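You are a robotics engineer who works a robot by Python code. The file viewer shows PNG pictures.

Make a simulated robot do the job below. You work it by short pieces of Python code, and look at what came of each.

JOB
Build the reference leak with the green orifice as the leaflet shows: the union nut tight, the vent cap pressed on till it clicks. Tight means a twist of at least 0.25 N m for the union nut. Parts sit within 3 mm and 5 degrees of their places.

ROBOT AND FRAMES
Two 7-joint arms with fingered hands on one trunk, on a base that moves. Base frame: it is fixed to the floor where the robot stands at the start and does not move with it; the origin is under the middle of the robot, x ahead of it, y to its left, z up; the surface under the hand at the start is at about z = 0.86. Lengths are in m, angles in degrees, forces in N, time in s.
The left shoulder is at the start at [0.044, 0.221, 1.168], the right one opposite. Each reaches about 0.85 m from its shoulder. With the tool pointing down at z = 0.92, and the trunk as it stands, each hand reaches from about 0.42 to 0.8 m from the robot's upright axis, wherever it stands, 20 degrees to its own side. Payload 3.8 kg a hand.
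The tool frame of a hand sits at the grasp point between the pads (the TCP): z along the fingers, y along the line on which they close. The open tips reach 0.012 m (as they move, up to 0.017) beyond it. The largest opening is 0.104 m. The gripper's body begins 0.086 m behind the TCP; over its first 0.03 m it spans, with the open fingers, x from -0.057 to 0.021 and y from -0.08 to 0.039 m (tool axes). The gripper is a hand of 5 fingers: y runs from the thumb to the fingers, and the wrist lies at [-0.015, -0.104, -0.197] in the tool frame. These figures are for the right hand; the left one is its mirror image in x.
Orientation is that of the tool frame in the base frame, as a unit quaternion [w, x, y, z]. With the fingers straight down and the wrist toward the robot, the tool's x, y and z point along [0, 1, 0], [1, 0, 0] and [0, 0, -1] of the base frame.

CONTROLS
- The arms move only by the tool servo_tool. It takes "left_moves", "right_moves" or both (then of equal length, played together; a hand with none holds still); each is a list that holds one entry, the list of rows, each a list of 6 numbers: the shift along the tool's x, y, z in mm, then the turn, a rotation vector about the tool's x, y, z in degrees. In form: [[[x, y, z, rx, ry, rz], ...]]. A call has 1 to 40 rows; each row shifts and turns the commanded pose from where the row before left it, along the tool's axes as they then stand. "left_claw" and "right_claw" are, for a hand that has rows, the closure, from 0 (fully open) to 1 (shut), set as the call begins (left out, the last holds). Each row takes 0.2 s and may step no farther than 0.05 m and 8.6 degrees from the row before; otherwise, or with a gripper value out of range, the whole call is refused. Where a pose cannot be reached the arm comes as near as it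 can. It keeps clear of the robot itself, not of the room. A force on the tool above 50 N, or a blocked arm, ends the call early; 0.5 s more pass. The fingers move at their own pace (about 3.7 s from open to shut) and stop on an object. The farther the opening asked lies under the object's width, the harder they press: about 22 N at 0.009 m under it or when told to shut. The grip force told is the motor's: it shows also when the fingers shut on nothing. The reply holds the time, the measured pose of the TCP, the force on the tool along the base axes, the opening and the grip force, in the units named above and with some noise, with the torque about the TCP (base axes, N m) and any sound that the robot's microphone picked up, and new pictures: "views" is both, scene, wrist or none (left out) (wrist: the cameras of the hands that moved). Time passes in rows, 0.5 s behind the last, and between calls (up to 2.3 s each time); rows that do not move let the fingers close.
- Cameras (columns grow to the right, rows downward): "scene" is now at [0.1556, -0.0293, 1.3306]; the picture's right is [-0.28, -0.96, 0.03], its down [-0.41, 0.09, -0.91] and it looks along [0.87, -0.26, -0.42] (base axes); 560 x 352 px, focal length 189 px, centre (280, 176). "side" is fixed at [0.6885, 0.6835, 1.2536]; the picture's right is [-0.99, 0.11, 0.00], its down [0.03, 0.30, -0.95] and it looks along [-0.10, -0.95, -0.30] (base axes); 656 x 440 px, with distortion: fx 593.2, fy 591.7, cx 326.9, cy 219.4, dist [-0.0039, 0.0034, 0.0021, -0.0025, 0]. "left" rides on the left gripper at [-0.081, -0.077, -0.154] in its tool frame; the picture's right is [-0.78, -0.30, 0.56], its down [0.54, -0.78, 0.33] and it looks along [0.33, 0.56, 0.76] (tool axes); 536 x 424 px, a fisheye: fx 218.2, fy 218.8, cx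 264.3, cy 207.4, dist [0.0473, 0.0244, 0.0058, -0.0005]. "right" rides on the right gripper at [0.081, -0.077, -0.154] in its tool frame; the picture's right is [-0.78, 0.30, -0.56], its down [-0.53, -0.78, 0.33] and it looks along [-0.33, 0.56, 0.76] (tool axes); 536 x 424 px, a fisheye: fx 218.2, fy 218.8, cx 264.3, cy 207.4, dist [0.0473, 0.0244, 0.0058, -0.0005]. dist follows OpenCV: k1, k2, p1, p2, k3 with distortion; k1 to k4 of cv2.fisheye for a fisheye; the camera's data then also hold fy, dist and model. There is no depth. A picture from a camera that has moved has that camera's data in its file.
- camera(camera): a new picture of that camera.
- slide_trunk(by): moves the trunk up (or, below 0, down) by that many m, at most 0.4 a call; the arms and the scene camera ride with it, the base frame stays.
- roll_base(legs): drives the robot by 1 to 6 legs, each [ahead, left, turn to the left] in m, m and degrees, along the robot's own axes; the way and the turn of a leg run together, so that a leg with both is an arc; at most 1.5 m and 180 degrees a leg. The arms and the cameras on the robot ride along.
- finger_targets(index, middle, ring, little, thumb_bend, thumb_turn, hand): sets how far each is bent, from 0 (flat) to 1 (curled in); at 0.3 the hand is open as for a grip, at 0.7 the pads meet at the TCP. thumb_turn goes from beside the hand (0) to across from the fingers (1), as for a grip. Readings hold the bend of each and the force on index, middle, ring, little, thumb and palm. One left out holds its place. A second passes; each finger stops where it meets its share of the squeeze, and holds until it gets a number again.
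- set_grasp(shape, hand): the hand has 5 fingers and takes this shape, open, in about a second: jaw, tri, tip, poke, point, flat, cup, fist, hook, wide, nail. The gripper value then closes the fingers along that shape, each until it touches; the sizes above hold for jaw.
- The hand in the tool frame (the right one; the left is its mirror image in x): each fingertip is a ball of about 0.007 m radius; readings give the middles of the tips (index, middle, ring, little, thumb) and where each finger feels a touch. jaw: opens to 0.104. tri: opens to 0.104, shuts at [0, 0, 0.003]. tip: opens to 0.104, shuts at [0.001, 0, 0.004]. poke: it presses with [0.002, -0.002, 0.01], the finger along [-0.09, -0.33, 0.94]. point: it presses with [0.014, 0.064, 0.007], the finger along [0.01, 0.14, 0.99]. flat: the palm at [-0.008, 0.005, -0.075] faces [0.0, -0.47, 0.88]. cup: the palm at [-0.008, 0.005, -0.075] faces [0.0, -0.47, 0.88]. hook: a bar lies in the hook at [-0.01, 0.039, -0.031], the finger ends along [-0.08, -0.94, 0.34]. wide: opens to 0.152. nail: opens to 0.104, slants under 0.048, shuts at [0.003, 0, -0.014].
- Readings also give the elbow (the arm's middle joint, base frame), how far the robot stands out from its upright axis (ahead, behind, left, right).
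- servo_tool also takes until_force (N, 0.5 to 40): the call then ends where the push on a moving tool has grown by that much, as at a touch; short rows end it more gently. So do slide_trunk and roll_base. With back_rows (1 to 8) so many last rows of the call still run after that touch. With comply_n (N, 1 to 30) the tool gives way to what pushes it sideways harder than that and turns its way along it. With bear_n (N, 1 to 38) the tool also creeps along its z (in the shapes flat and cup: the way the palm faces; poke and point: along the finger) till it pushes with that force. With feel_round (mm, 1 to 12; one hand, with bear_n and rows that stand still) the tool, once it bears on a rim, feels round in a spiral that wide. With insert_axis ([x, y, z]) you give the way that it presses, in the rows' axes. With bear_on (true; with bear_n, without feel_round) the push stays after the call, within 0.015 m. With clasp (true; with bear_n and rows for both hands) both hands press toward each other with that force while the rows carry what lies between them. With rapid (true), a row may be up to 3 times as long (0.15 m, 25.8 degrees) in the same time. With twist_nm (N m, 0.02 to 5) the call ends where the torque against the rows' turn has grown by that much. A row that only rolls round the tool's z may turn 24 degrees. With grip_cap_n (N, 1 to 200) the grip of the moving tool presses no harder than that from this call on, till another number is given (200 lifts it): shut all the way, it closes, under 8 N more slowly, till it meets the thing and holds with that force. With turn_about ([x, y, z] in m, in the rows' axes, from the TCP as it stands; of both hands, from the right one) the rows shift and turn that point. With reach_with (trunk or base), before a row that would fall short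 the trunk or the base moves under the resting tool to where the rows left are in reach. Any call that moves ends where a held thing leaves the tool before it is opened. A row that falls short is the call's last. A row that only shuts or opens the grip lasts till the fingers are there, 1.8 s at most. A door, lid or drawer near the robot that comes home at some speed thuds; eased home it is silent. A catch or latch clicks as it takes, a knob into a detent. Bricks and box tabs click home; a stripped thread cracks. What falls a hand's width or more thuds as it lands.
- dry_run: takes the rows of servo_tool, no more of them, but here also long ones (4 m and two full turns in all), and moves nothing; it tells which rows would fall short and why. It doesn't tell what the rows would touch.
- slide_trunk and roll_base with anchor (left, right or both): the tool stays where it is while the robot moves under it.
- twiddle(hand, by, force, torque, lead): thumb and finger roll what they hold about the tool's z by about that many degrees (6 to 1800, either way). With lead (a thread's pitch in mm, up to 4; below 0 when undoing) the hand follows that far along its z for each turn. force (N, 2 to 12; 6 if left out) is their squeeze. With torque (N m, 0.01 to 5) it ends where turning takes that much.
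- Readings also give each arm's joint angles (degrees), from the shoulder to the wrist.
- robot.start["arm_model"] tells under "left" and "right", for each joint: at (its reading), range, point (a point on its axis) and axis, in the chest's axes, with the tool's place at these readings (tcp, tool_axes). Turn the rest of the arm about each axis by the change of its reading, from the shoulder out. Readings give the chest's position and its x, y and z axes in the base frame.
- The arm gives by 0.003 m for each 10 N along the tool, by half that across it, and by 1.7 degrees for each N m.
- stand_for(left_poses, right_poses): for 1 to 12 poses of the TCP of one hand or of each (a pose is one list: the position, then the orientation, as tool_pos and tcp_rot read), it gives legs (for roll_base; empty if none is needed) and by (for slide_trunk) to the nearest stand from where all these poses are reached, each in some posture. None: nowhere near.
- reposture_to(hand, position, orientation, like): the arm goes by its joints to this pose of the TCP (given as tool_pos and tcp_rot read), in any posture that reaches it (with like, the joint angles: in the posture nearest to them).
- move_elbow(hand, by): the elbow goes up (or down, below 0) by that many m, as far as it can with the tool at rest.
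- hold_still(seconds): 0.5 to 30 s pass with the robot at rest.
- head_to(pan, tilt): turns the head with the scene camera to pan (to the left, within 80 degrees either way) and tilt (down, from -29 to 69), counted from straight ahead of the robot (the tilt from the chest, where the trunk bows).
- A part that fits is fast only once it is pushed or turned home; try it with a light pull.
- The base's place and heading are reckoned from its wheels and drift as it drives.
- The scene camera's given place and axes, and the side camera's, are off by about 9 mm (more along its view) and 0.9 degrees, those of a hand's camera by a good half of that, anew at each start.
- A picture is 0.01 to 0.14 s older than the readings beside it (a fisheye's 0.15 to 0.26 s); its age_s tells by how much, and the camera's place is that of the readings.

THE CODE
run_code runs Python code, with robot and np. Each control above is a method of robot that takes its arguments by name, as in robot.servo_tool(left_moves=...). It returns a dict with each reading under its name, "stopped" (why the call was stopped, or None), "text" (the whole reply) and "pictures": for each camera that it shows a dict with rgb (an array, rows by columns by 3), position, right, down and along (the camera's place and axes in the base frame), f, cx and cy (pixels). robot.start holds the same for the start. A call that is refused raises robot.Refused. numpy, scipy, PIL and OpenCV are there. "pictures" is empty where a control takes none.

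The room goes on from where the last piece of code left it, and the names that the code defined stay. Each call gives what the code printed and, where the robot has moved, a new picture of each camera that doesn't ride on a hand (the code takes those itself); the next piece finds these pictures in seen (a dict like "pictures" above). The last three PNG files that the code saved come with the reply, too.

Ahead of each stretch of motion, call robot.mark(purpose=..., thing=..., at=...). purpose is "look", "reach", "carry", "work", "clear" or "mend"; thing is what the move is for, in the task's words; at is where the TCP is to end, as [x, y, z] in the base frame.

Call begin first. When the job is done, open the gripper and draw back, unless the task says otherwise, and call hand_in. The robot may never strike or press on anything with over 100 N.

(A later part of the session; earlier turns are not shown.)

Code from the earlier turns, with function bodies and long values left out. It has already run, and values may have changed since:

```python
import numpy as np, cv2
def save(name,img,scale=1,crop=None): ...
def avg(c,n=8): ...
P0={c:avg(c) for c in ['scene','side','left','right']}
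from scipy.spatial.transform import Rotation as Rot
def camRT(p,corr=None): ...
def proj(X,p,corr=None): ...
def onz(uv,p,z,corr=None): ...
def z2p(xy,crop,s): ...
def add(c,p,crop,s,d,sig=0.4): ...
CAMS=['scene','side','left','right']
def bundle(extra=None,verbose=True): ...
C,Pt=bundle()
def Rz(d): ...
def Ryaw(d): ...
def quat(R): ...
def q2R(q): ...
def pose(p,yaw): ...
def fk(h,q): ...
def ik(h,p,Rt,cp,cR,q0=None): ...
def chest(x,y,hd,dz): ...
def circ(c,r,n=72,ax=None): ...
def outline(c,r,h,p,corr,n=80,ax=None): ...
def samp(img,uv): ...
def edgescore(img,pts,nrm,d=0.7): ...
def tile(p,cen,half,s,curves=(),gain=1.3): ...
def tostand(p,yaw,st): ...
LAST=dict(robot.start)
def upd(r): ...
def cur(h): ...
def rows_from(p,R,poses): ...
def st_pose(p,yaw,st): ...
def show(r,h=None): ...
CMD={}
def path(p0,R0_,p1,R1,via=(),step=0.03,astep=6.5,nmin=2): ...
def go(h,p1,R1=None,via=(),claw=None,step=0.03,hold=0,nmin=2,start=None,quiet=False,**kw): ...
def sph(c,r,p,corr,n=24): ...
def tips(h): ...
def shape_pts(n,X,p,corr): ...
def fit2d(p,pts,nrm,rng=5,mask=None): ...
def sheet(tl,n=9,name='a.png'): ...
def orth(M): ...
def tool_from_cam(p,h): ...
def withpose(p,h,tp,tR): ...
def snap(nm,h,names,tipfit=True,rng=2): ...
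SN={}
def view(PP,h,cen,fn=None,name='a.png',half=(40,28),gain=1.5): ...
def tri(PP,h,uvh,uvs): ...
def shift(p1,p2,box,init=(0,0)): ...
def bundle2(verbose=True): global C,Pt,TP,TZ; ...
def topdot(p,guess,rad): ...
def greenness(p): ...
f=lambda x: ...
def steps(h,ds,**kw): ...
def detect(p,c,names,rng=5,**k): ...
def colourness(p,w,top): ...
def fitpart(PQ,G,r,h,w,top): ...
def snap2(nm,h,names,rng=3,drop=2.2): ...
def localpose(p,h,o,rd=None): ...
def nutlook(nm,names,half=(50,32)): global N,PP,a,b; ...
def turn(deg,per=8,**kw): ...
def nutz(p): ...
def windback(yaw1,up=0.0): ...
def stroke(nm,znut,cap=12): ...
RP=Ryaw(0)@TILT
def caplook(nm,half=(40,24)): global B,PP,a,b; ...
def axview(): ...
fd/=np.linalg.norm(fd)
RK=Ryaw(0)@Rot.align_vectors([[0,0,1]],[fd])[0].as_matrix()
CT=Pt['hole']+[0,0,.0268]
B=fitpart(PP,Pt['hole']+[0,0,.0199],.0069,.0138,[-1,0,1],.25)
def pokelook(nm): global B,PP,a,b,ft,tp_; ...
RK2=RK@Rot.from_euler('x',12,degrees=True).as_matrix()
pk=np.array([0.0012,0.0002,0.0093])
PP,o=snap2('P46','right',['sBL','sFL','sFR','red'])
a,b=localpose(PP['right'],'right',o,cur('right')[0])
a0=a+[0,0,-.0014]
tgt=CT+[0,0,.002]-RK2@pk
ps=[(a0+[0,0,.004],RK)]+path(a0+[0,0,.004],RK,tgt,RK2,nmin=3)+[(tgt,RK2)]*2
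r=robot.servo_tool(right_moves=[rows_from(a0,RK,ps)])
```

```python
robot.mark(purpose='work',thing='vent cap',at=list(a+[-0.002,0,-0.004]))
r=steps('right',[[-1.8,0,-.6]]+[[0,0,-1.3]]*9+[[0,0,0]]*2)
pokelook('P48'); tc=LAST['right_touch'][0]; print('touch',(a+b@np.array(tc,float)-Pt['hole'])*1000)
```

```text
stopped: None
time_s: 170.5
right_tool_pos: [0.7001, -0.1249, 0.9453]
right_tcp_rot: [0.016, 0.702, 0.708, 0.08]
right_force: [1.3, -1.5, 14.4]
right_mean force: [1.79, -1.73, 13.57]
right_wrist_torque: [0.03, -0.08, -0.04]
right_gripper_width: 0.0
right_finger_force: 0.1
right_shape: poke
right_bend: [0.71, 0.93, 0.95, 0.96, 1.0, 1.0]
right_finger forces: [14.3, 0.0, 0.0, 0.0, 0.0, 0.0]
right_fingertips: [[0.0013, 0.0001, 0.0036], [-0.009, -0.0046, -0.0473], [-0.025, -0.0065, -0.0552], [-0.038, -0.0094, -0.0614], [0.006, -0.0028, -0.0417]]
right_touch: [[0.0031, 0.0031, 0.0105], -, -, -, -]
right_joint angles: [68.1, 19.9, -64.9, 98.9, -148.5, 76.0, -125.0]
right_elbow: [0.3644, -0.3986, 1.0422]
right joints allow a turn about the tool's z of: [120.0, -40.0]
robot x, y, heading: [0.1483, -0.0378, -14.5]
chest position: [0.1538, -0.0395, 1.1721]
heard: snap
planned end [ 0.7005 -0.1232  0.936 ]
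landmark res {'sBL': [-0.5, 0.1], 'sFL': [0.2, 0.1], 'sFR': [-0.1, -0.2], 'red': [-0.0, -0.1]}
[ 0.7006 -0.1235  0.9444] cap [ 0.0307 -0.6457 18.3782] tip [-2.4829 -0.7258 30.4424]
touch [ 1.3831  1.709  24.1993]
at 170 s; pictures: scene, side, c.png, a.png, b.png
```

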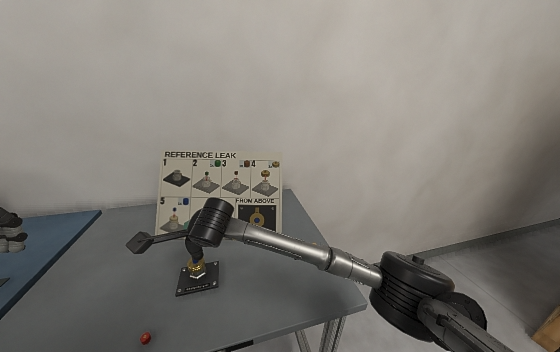

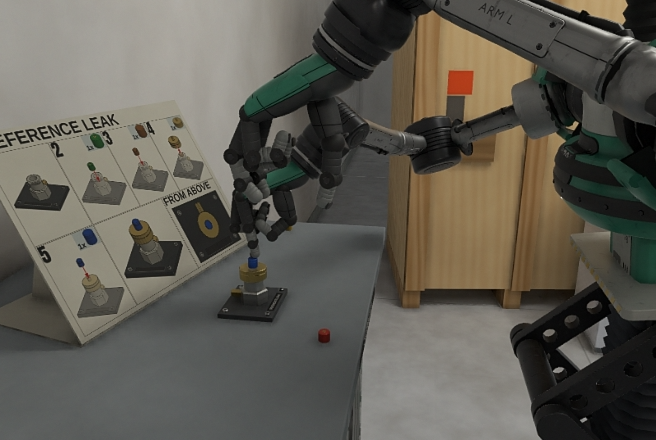

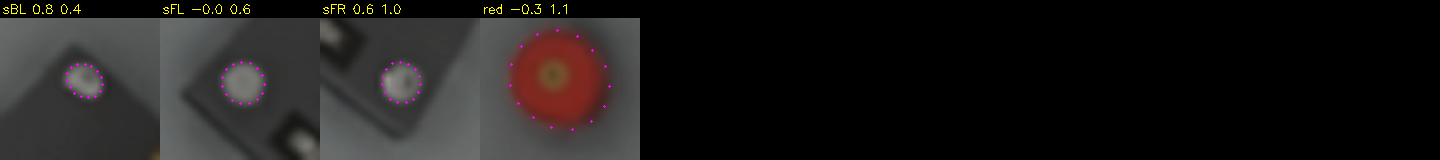

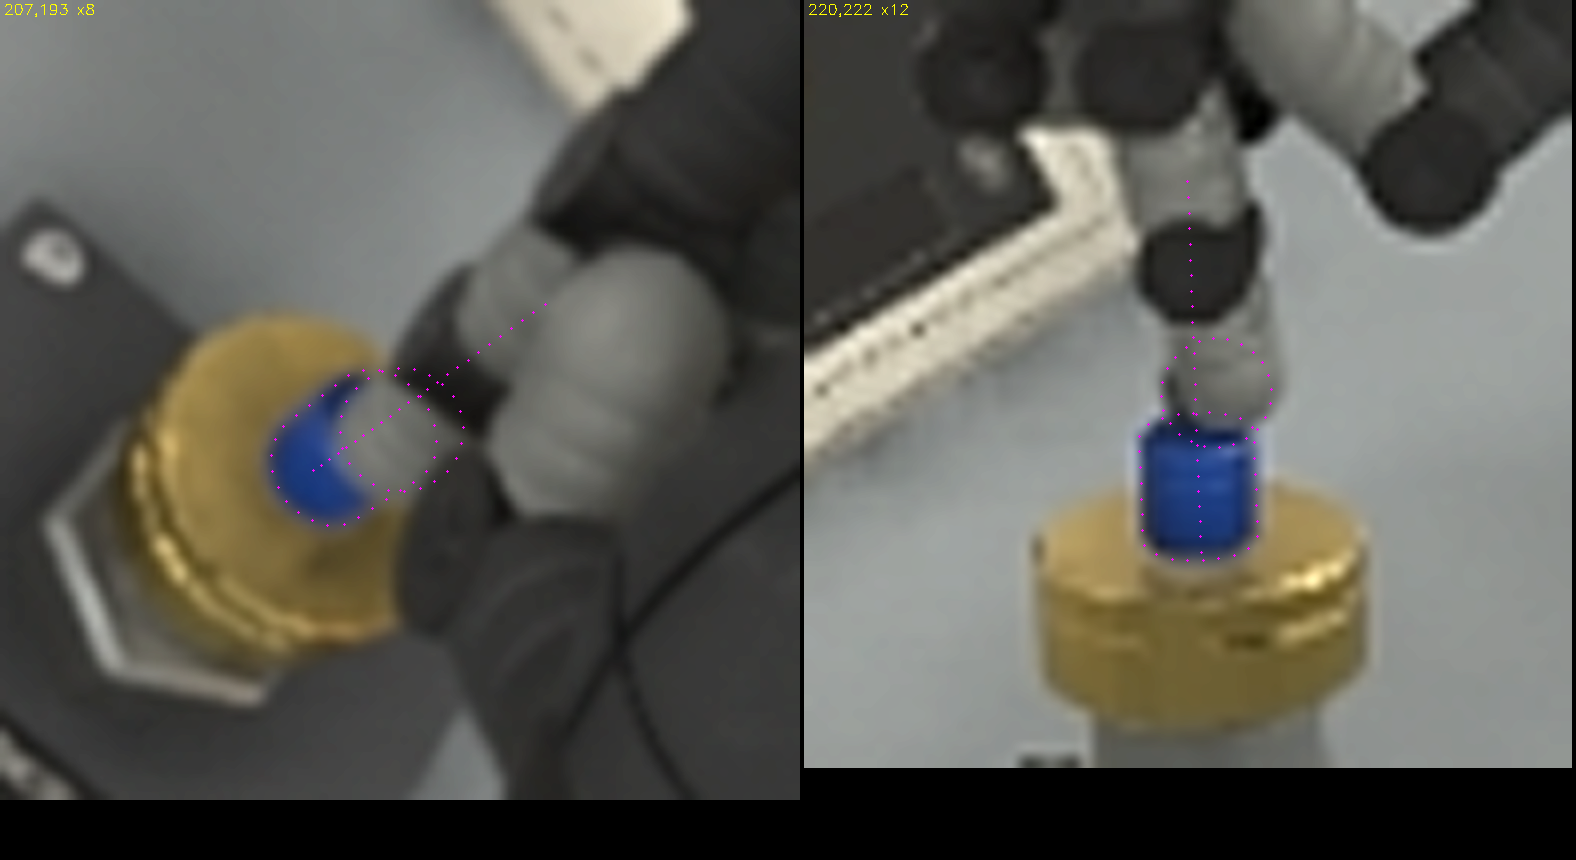

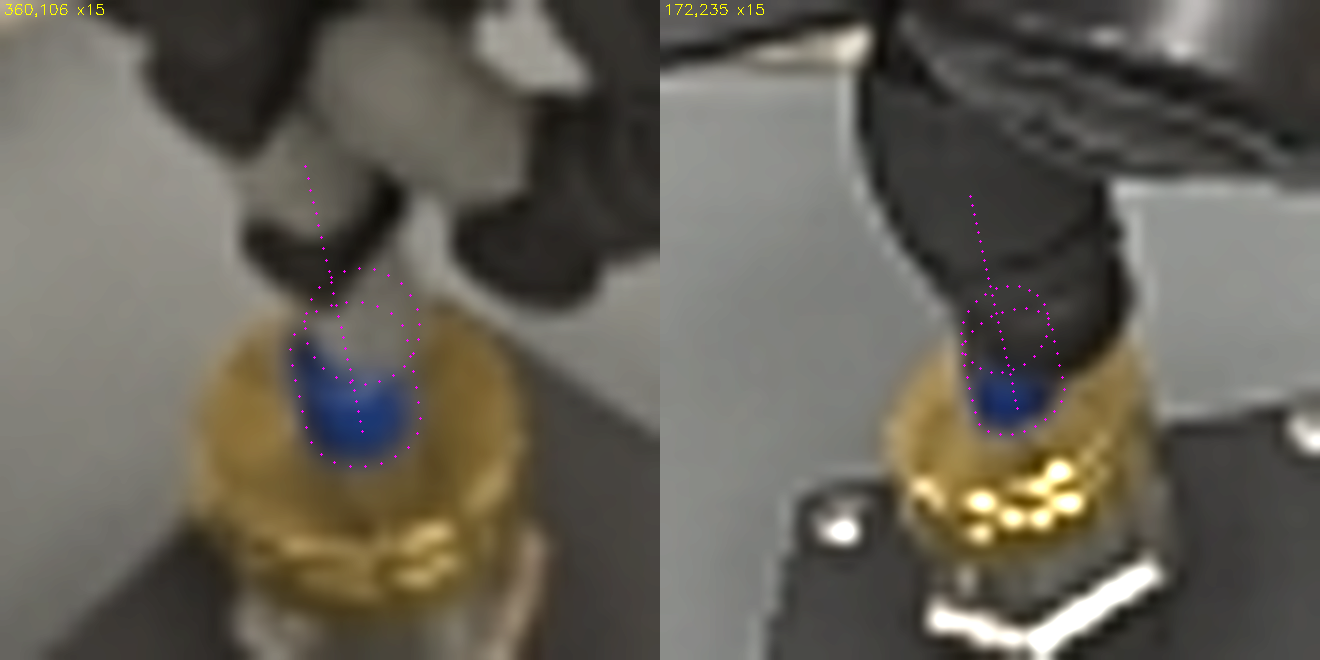

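```python
cin=np.array([0.0012,-0.0017,0.0075]); Bs=Pt['hole']+[0,0,.0185]; gp=Bs-RP@cin
robot.mark(purpose='reach',thing='vent cap',at=list(gp))
p0=CMD['right'][0]; ps=[(p0+[0,0,.006],RK2),(p0+[0,0,.014],RK2)]+path(p0+[0,0,.014],RK2,gp+[0,0,.026],RP,nmin=2)
r=robot.servo_tool(right_moves=[rows_from(p0,RK2,ps)]); upd(r); CMD['right']=(gp+[0,0,.026],RP); print(r['right_tool_pos'],r['right_force'],r.get('heard'))
r=robot.set_grasp(shape='tip',hand='right'); upd(r); print(r['right_fingertips'],r.get('heard'))
r=go('right',gp+[0,0,.018],RP,claw=0.65,nmin=3,hold=2)
def griplook(nm):
    global PP,a,b,B
    PP,o=snap2(nm,'right',['sBL','sFL','sFR','red']); a,b=localpose(PP['right'],'right',o,cur('right')[0]); PP['right']=withpose(PP['right'],'right',a,b)
    ft=np.array(LAST['right_fingertips']); B=fitpart(PP,Bs,.0069,.0138,[-1,0,1],.25); print(a,'cap',(B-Pt['hole'])*1000,'in tool',b.T@(B-a)*1000)
    view(PP,'right',CT,lambda p,c:[sph(a+b@ft[0],.0066,p,c),sph(a+b@ft[4],.0073,p,c),outline(Bs,.0069,.0138,p,c,30)[0]],half=(50,32),gain=1.7)
griplook('P49')
```

```text
[0.7045, -0.1226, 0.9631] [-0.1, 0.3, 0.0] None
[[0.0002, 0.0557, 0.0038], [-0.009, -0.0046, -0.0473], [-0.025, -0.0065, -0.0552], [-0.0376, -0.0096, -0.0609], [-0.0004, -0.0558, 0.0027]] None
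stopped: None
time_s: 174.3
right_tool_pos: [0.7051, -0.1219, 0.9545]
right_tcp_rot: [0.014, 0.707, 0.707, 0.015]
right_force: [0.1, 0.2, 0.2]
right_mean force: [-0.04, -0.11, -0.18]
right_wrist_torque: [0.01, -0.01, 0.02]
right_gripper_width: 0.036
right_finger_force: 0.1
right_shape: tip
right_bend: [0.59, 0.94, 0.96, 0.97, 0.57, 1.0]
right_finger forces: [0.0, 0.0, 0.0, 0.0, 0.0, 0.1]
right_fingertips: [[0.0011, 0.0223, 0.0024], [-0.0089, -0.0046, -0.0475], [-0.0251, -0.0065, -0.0557], [-0.036, -0.0082, -0.0619], [0.0014, -0.0223, 0.0018]]
right_joint angles: [73.4, 15.1, -66.1, 92.4, -144.2, 82.8, -128.3]
right_elbow: [0.3857, -0.38, 1.0612]
right joints allow a turn about the tool's z of: [100.0, -40.0]
robot x, y, heading: [0.1483, -0.0378, -14.5]
chest position: [0.1548, -0.0405, 1.1715]
target [ 0.705  -0.1223  0.9546] err mm [ 0.0665  0.4079 -0.0622] rot err [0.1501 0.081  0.0018]
landmark res {'sBL': [-0.1, -0.1], 'sFL': [0.3, 0.1], 'sFR': [-0.3, -0.1], 'red': [0.1, 0.1]}
[ 0.7053 -0.122   0.9532] cap [-0.216   0.2556 18.8456] in tool [ 1.1666 -2.7656 23.8006]
at 174 s; pictures: scene, side, c.png, a.png
```

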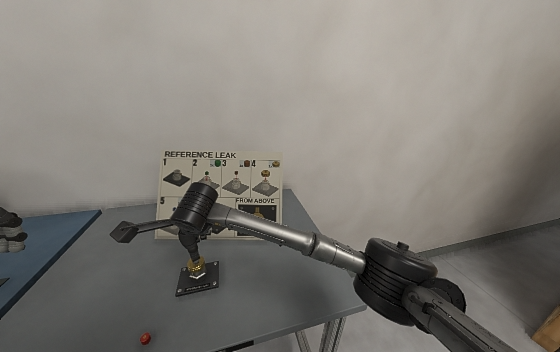

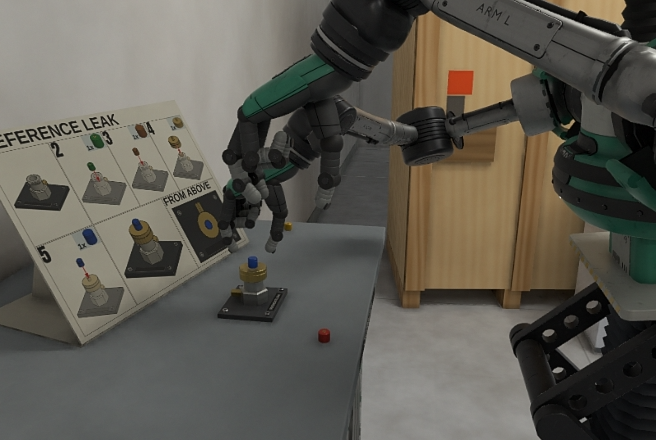

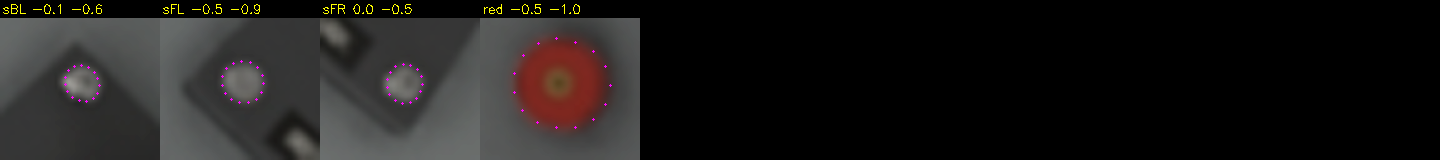

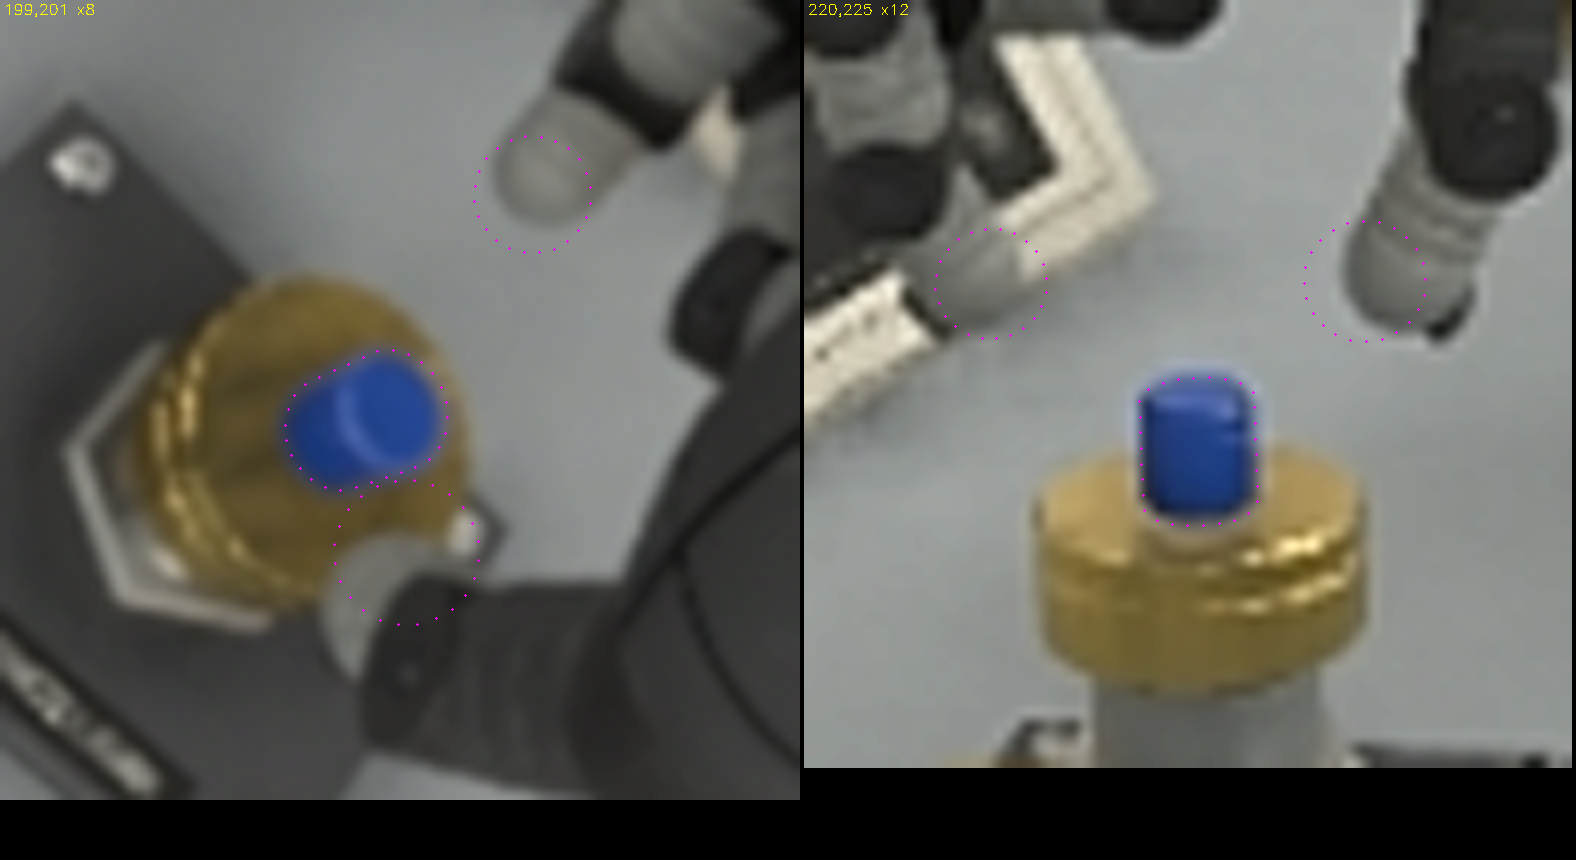

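```python
r=go('right',gp+[-.0003,0,.0008],RP,claw=0.77,step=.008,quiet=True); print(r['right_force'])
r=steps('right',[[0,0,0]]*5,claw=1.0,grip_cap_n=5)
robot.mark(purpose='work',thing='vent cap',at=list(gp+[0,0,.003]))
r=steps('right',[[0,0,.4]]*6+[[0,0,0]]*3)
griplook('P50')
```

```text
target [ 0.7047 -0.1223  0.9374] err mm [-1.1335 -0.0921  0.8378] rot err [0.1501 0.081  0.0018]
[0.4, -0.6, 0.4]
stopped: None
time_s: 177.1
right_tool_pos: [0.7041, -0.1227, 0.9368]
right_tcp_rot: [0.014, 0.707, 0.707, 0.015]
right_force: [1.0, -0.7, -0.1]
right_mean force: [0.3, -0.15, 0.04]
right_wrist_torque: [-0.03, 0.02, 0.0]
right_gripper_width: 0.0112
right_finger_force: 5.4
right_shape: tip
right_bend: [0.66, 0.97, 1.0, 1.0, 0.65, 1.0]
right_finger forces: [4.8, 0.1, 0.1, 0.0, 4.1, 0.0]
right_fingertips: [[0.0014, 0.0114, 0.0042], [-0.0091, -0.0025, -0.0534], [-0.0247, -0.0069, -0.0619], [-0.0358, -0.0081, -0.0684], [-0.0003, -0.013, 0.0028]]
right_touch: [[0.001, 0.0076, 0.0039], -, -, -, [0.0008, -0.0067, 0.0031]]
right_joint angles: [71.2, 15.2, -66.5, 92.3, -146.1, 81.4, -128.2]
right_elbow: [0.3791, -0.3776, 1.0531]
right joints allow a turn about the tool's z of: [100.0, -40.0]
robot x, y, heading: [0.1483, -0.0378, -14.5]
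chest position: [0.1549, -0.0406, 1.1717]
planned end [ 0.7047 -0.1223  0.9374]
stopped: None
time_s: 179.0
right_tool_pos: [0.705, -0.1228, 0.9374]
right_tcp_rot: [0.014, 0.707, 0.707, 0.015]
right_force: [0.5, -0.7, -2.7]
right_mean force: [0.1, -0.68, -1.85]
right_wrist_torque: [-0.03, 0.02, -0.01]
right_gripper_width: 0.0109
right_finger_force: 5.3
right_shape: tip
right_bend: [0.66, 0.99, 1.0, 1.0, 0.65, 1.0]
right_finger forces: [4.1, 0.0, 0.0, 0.0, 4.1, 0.1]
right_fingertips: [[0.0008, 0.012, 0.0037], [-0.0094, -0.0034, -0.0571], [-0.0247, -0.0052, -0.0629], [-0.0366, -0.0062, -0.069], [-0.0003, -0.013, 0.0028]]
right_touch: [[0.0004, 0.0074, 0.0037], -, -, -, [0.0011, -0.0068, 0.0023]]
right_joint angles: [71.3, 15.3, -66.5, 92.4, -146.0, 81.5, -128.2]
right_elbow: [0.3809, -0.3797, 1.0529]
right joints allow a turn about the tool's z of: [100.0, -40.0]
robot x, y, heading: [0.1483, -0.0378, -14.5]
chest position: [0.1551, -0.0406, 1.1717]
planned end [ 0.7047 -0.1223  0.9398]
landmark res {'sBL': [-0.2, 0.2], 'sFL': [0.4, -0.0], 'sFR': [-0.1, -0.2], 'red': [-0.0, 0.0]}
[ 0.7047 -0.1227  0.9363] cap [-0.2215  0.3842 18.938 ] in tool [ 1.9212 -1.4937  6.844 ]
at 179 s; pictures: scene, side, c.png, a.png
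```

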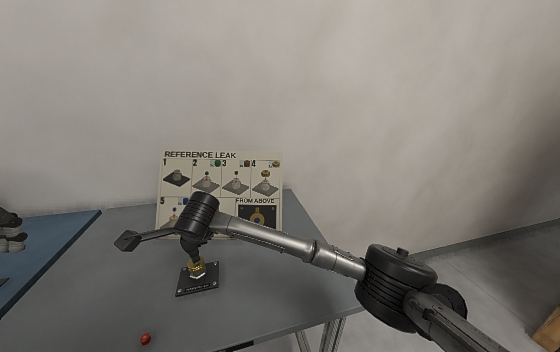

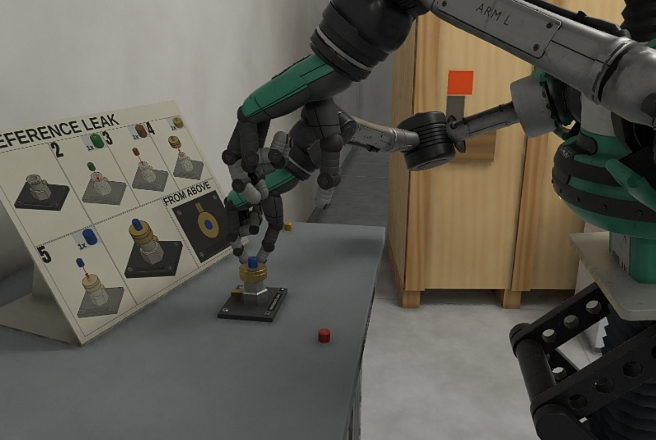

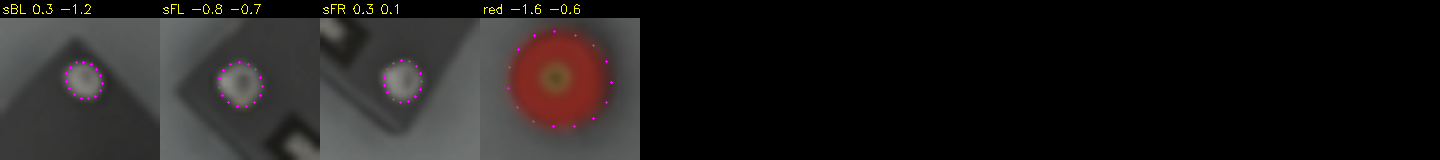

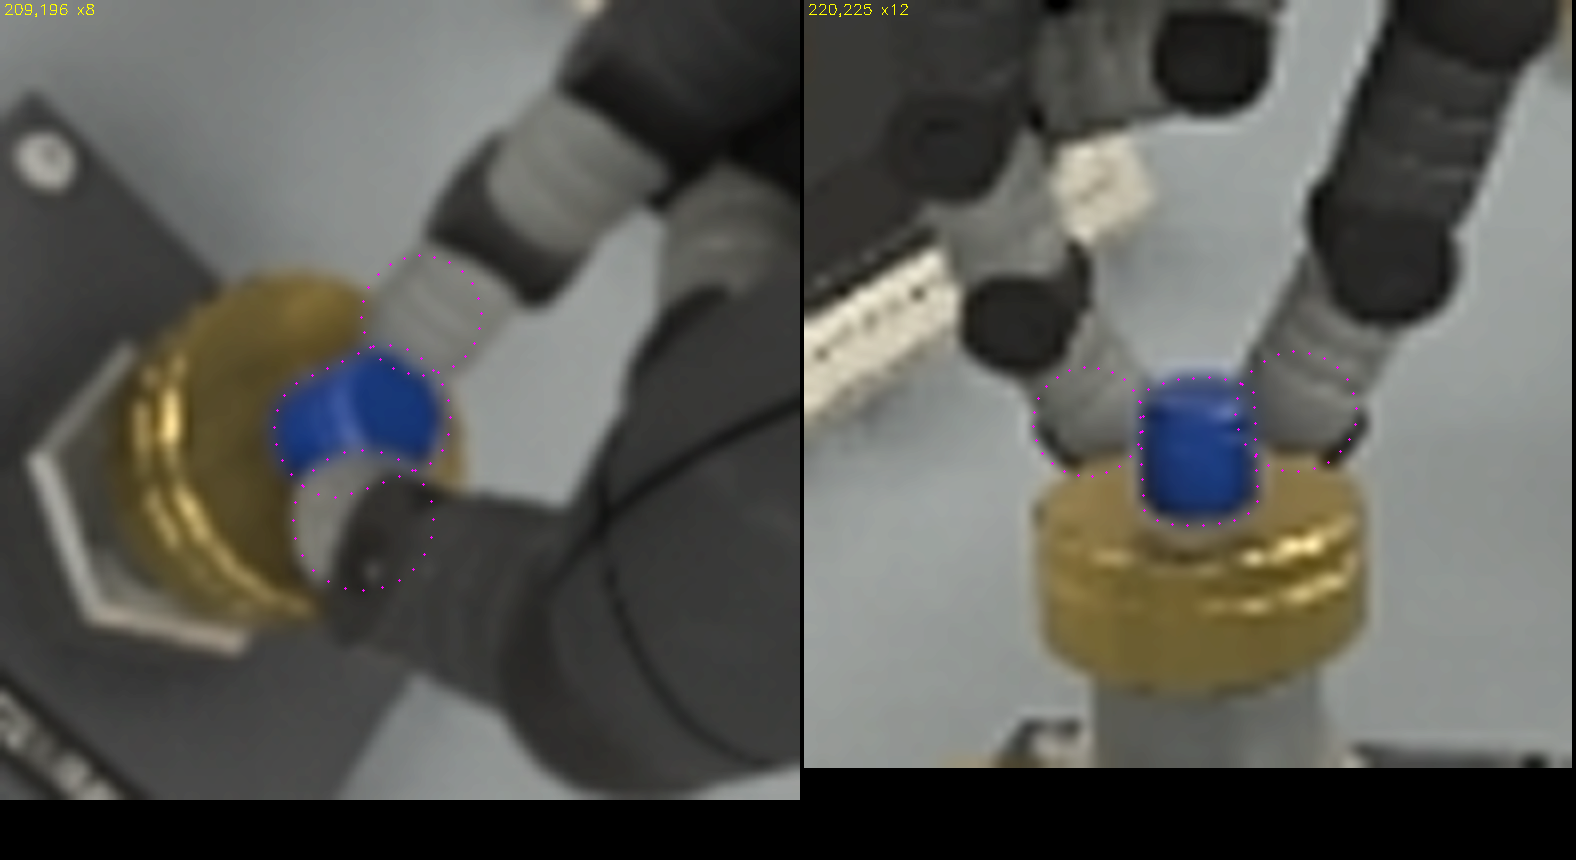

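```python
pe=np.array([0.61,-0.27,1.09])
robot.mark(purpose='clear',thing='vent cap',at=list(pe))
r=robot.servo_tool(right_moves=[[[0]*6]],right_claw=0.7); upd(r); print(r['right_gripper_width'],r['right_force'],r.get('heard'))
assert r['right_gripper_width']>0.022
p0=CMD['right'][0]
r=go('right',pe,Ryaw(-5),via=[p0+[0,0,.11]],claw=0.0,step=.035,hold=1)
PF={c:avg(c) for c in CAMS}
print('nut',nutz(PF['side']),'cap shift since snap',shift(SN['P49']['side'],PF['side'],(247,255,259,267)),'vs unsnapped',shift(SN['P41']['side'],PF['side'],(247,255,259,267)))
for n,box in dict(red=(314,326,334,346),yellow=(282,220,294,233),plate=(215,305,280,325),leaflet=(20,150,200,300)).items(): print(n,shift(P0['side'],PF['side'],box))
save('a.png',PF['side']['rgb'],5,(110,190,350,350)); save('b.png',PF['right']['rgb'],2)
```

```text
0.0306 [0.9, -0.3, 0.6] None
stopped: None
time_s: 183.2
right_tool_pos: [0.6096, -0.2676, 1.0908]
right_tcp_rot: [0.0, 0.737, 0.676, -0.005]
right_force: [0.0, -0.1, -0.1]
right_wrist_torque: [0.0, 0.0, -0.01]
right_gripper_width: 0.0952
right_finger_force: 0.0
right_shape: tip
right_bend: [0.33, 0.93, 0.95, 0.96, 0.33, 0.97]
right_finger forces: [0.0, 0.1, 0.1, 0.0, 0.0, 0.0]
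right_fingertips: [[0.0003, 0.0541, 0.0036], [-0.0071, -0.0039, -0.048], [-0.0246, -0.0065, -0.0548], [-0.0369, -0.0083, -0.0622], [-0.0001, -0.0599, 0.002]]
right_joint angles: [77.6, 37.6, -46.7, 114.3, -124.7, 102.2, -133.0]
right_elbow: [0.3288, -0.4778, 1.1064]
right joints allow a turn about the tool's z of: [150.0, -30.0]
robot x, y, heading: [0.1483, -0.0378, -14.5]
chest position: [0.1559, -0.0407, 1.1708]
target [ 0.61 -0.27  1.09] err mm [-0.4  2.4  0.8] rot err [ 0.3871 -0.4224 -0.0561]
nut [0.1297 3.5591] cap shift since snap [-0.0494  0.4128  0.9628] vs unsnapped [0.04   0.828  0.9754]
red [0.1182 0.02   1.1919]
yellow [0.1393 0.1153 1.0713]
plate [-0.017  -0.0302  1.087 ]
leaflet [-0.0222  0.      1.0192]
at 188 s; pictures: scene, side, a.png, b.png
```

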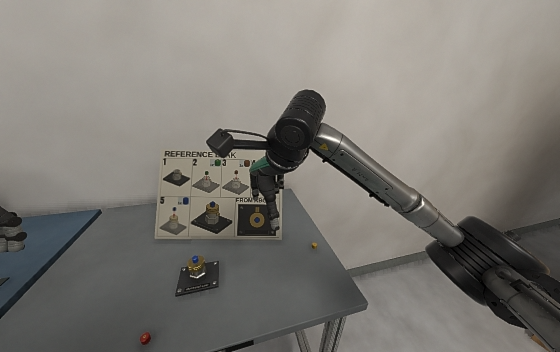

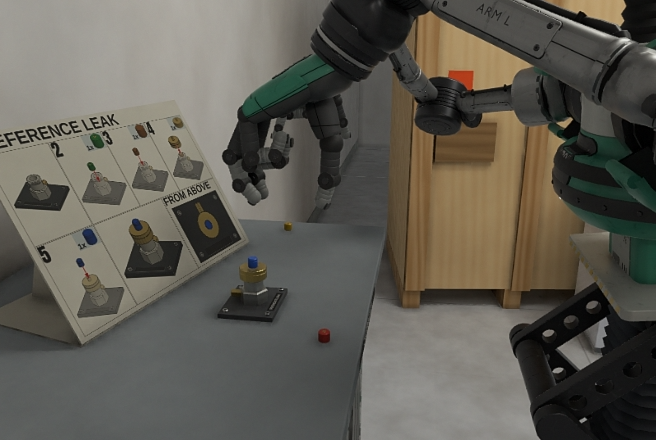

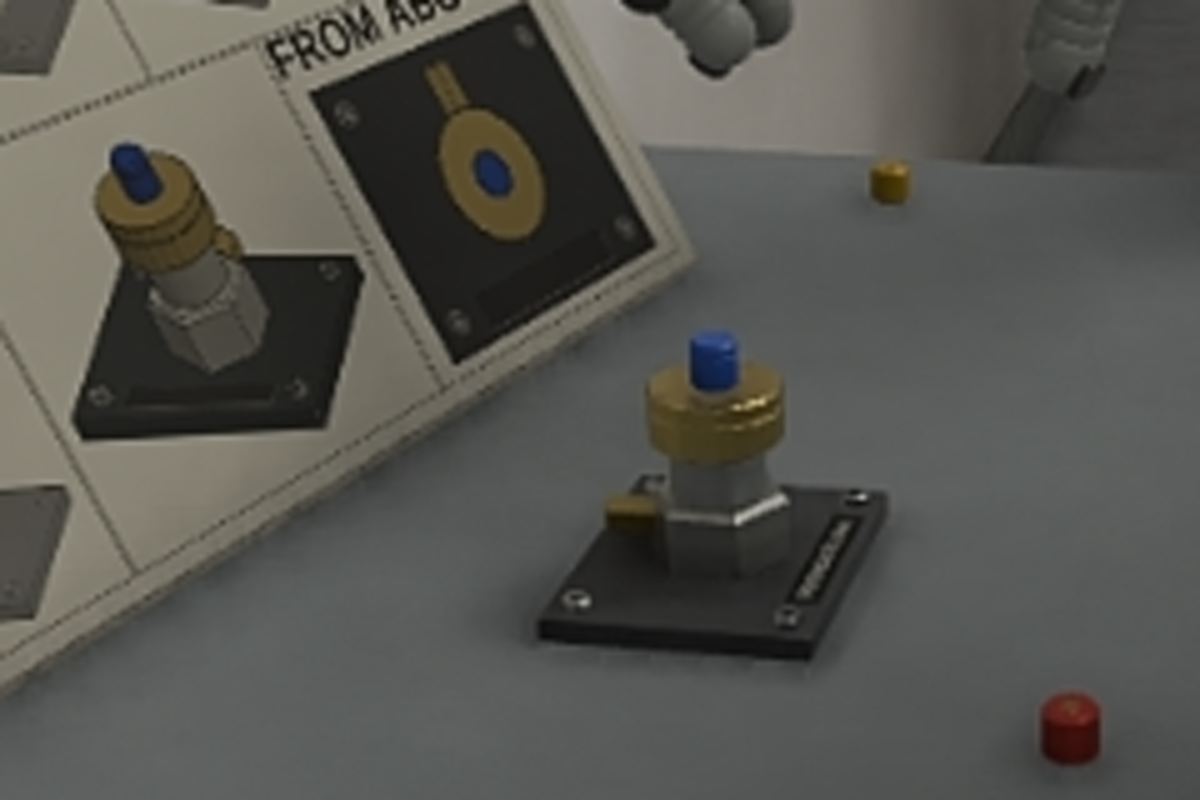

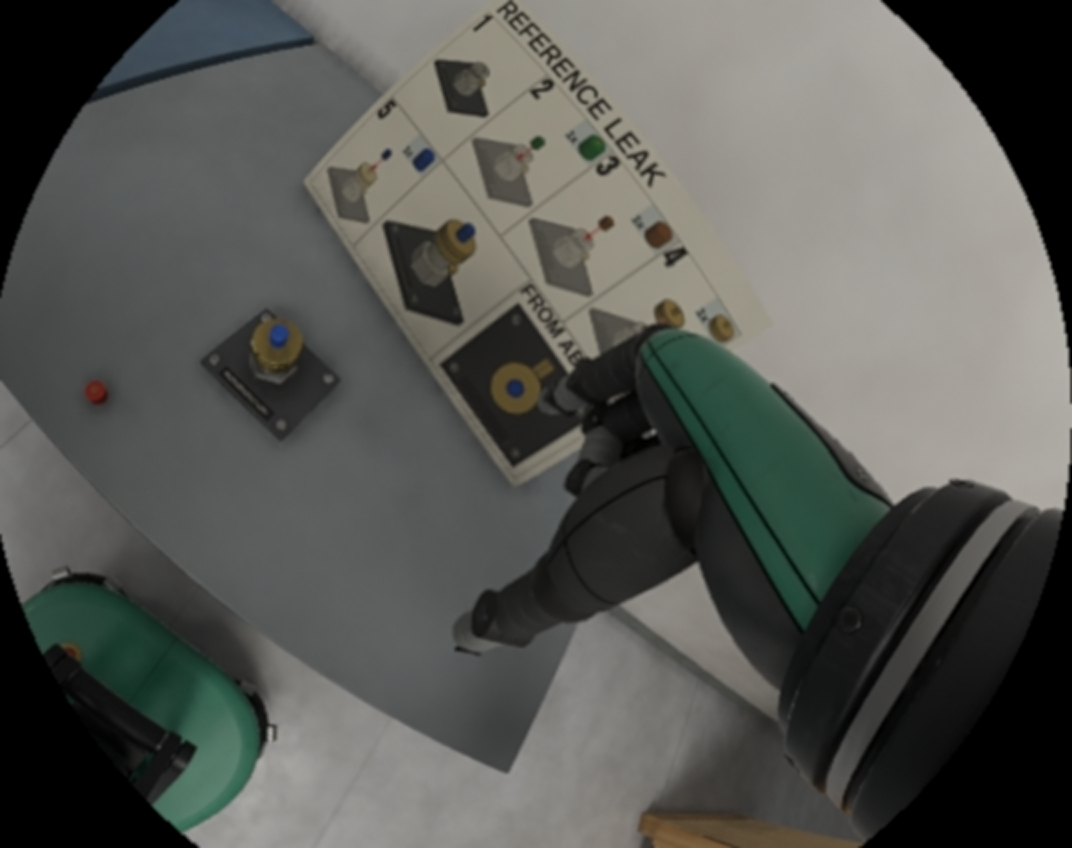

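Request:
hand_in()

```text
Handed in.
```

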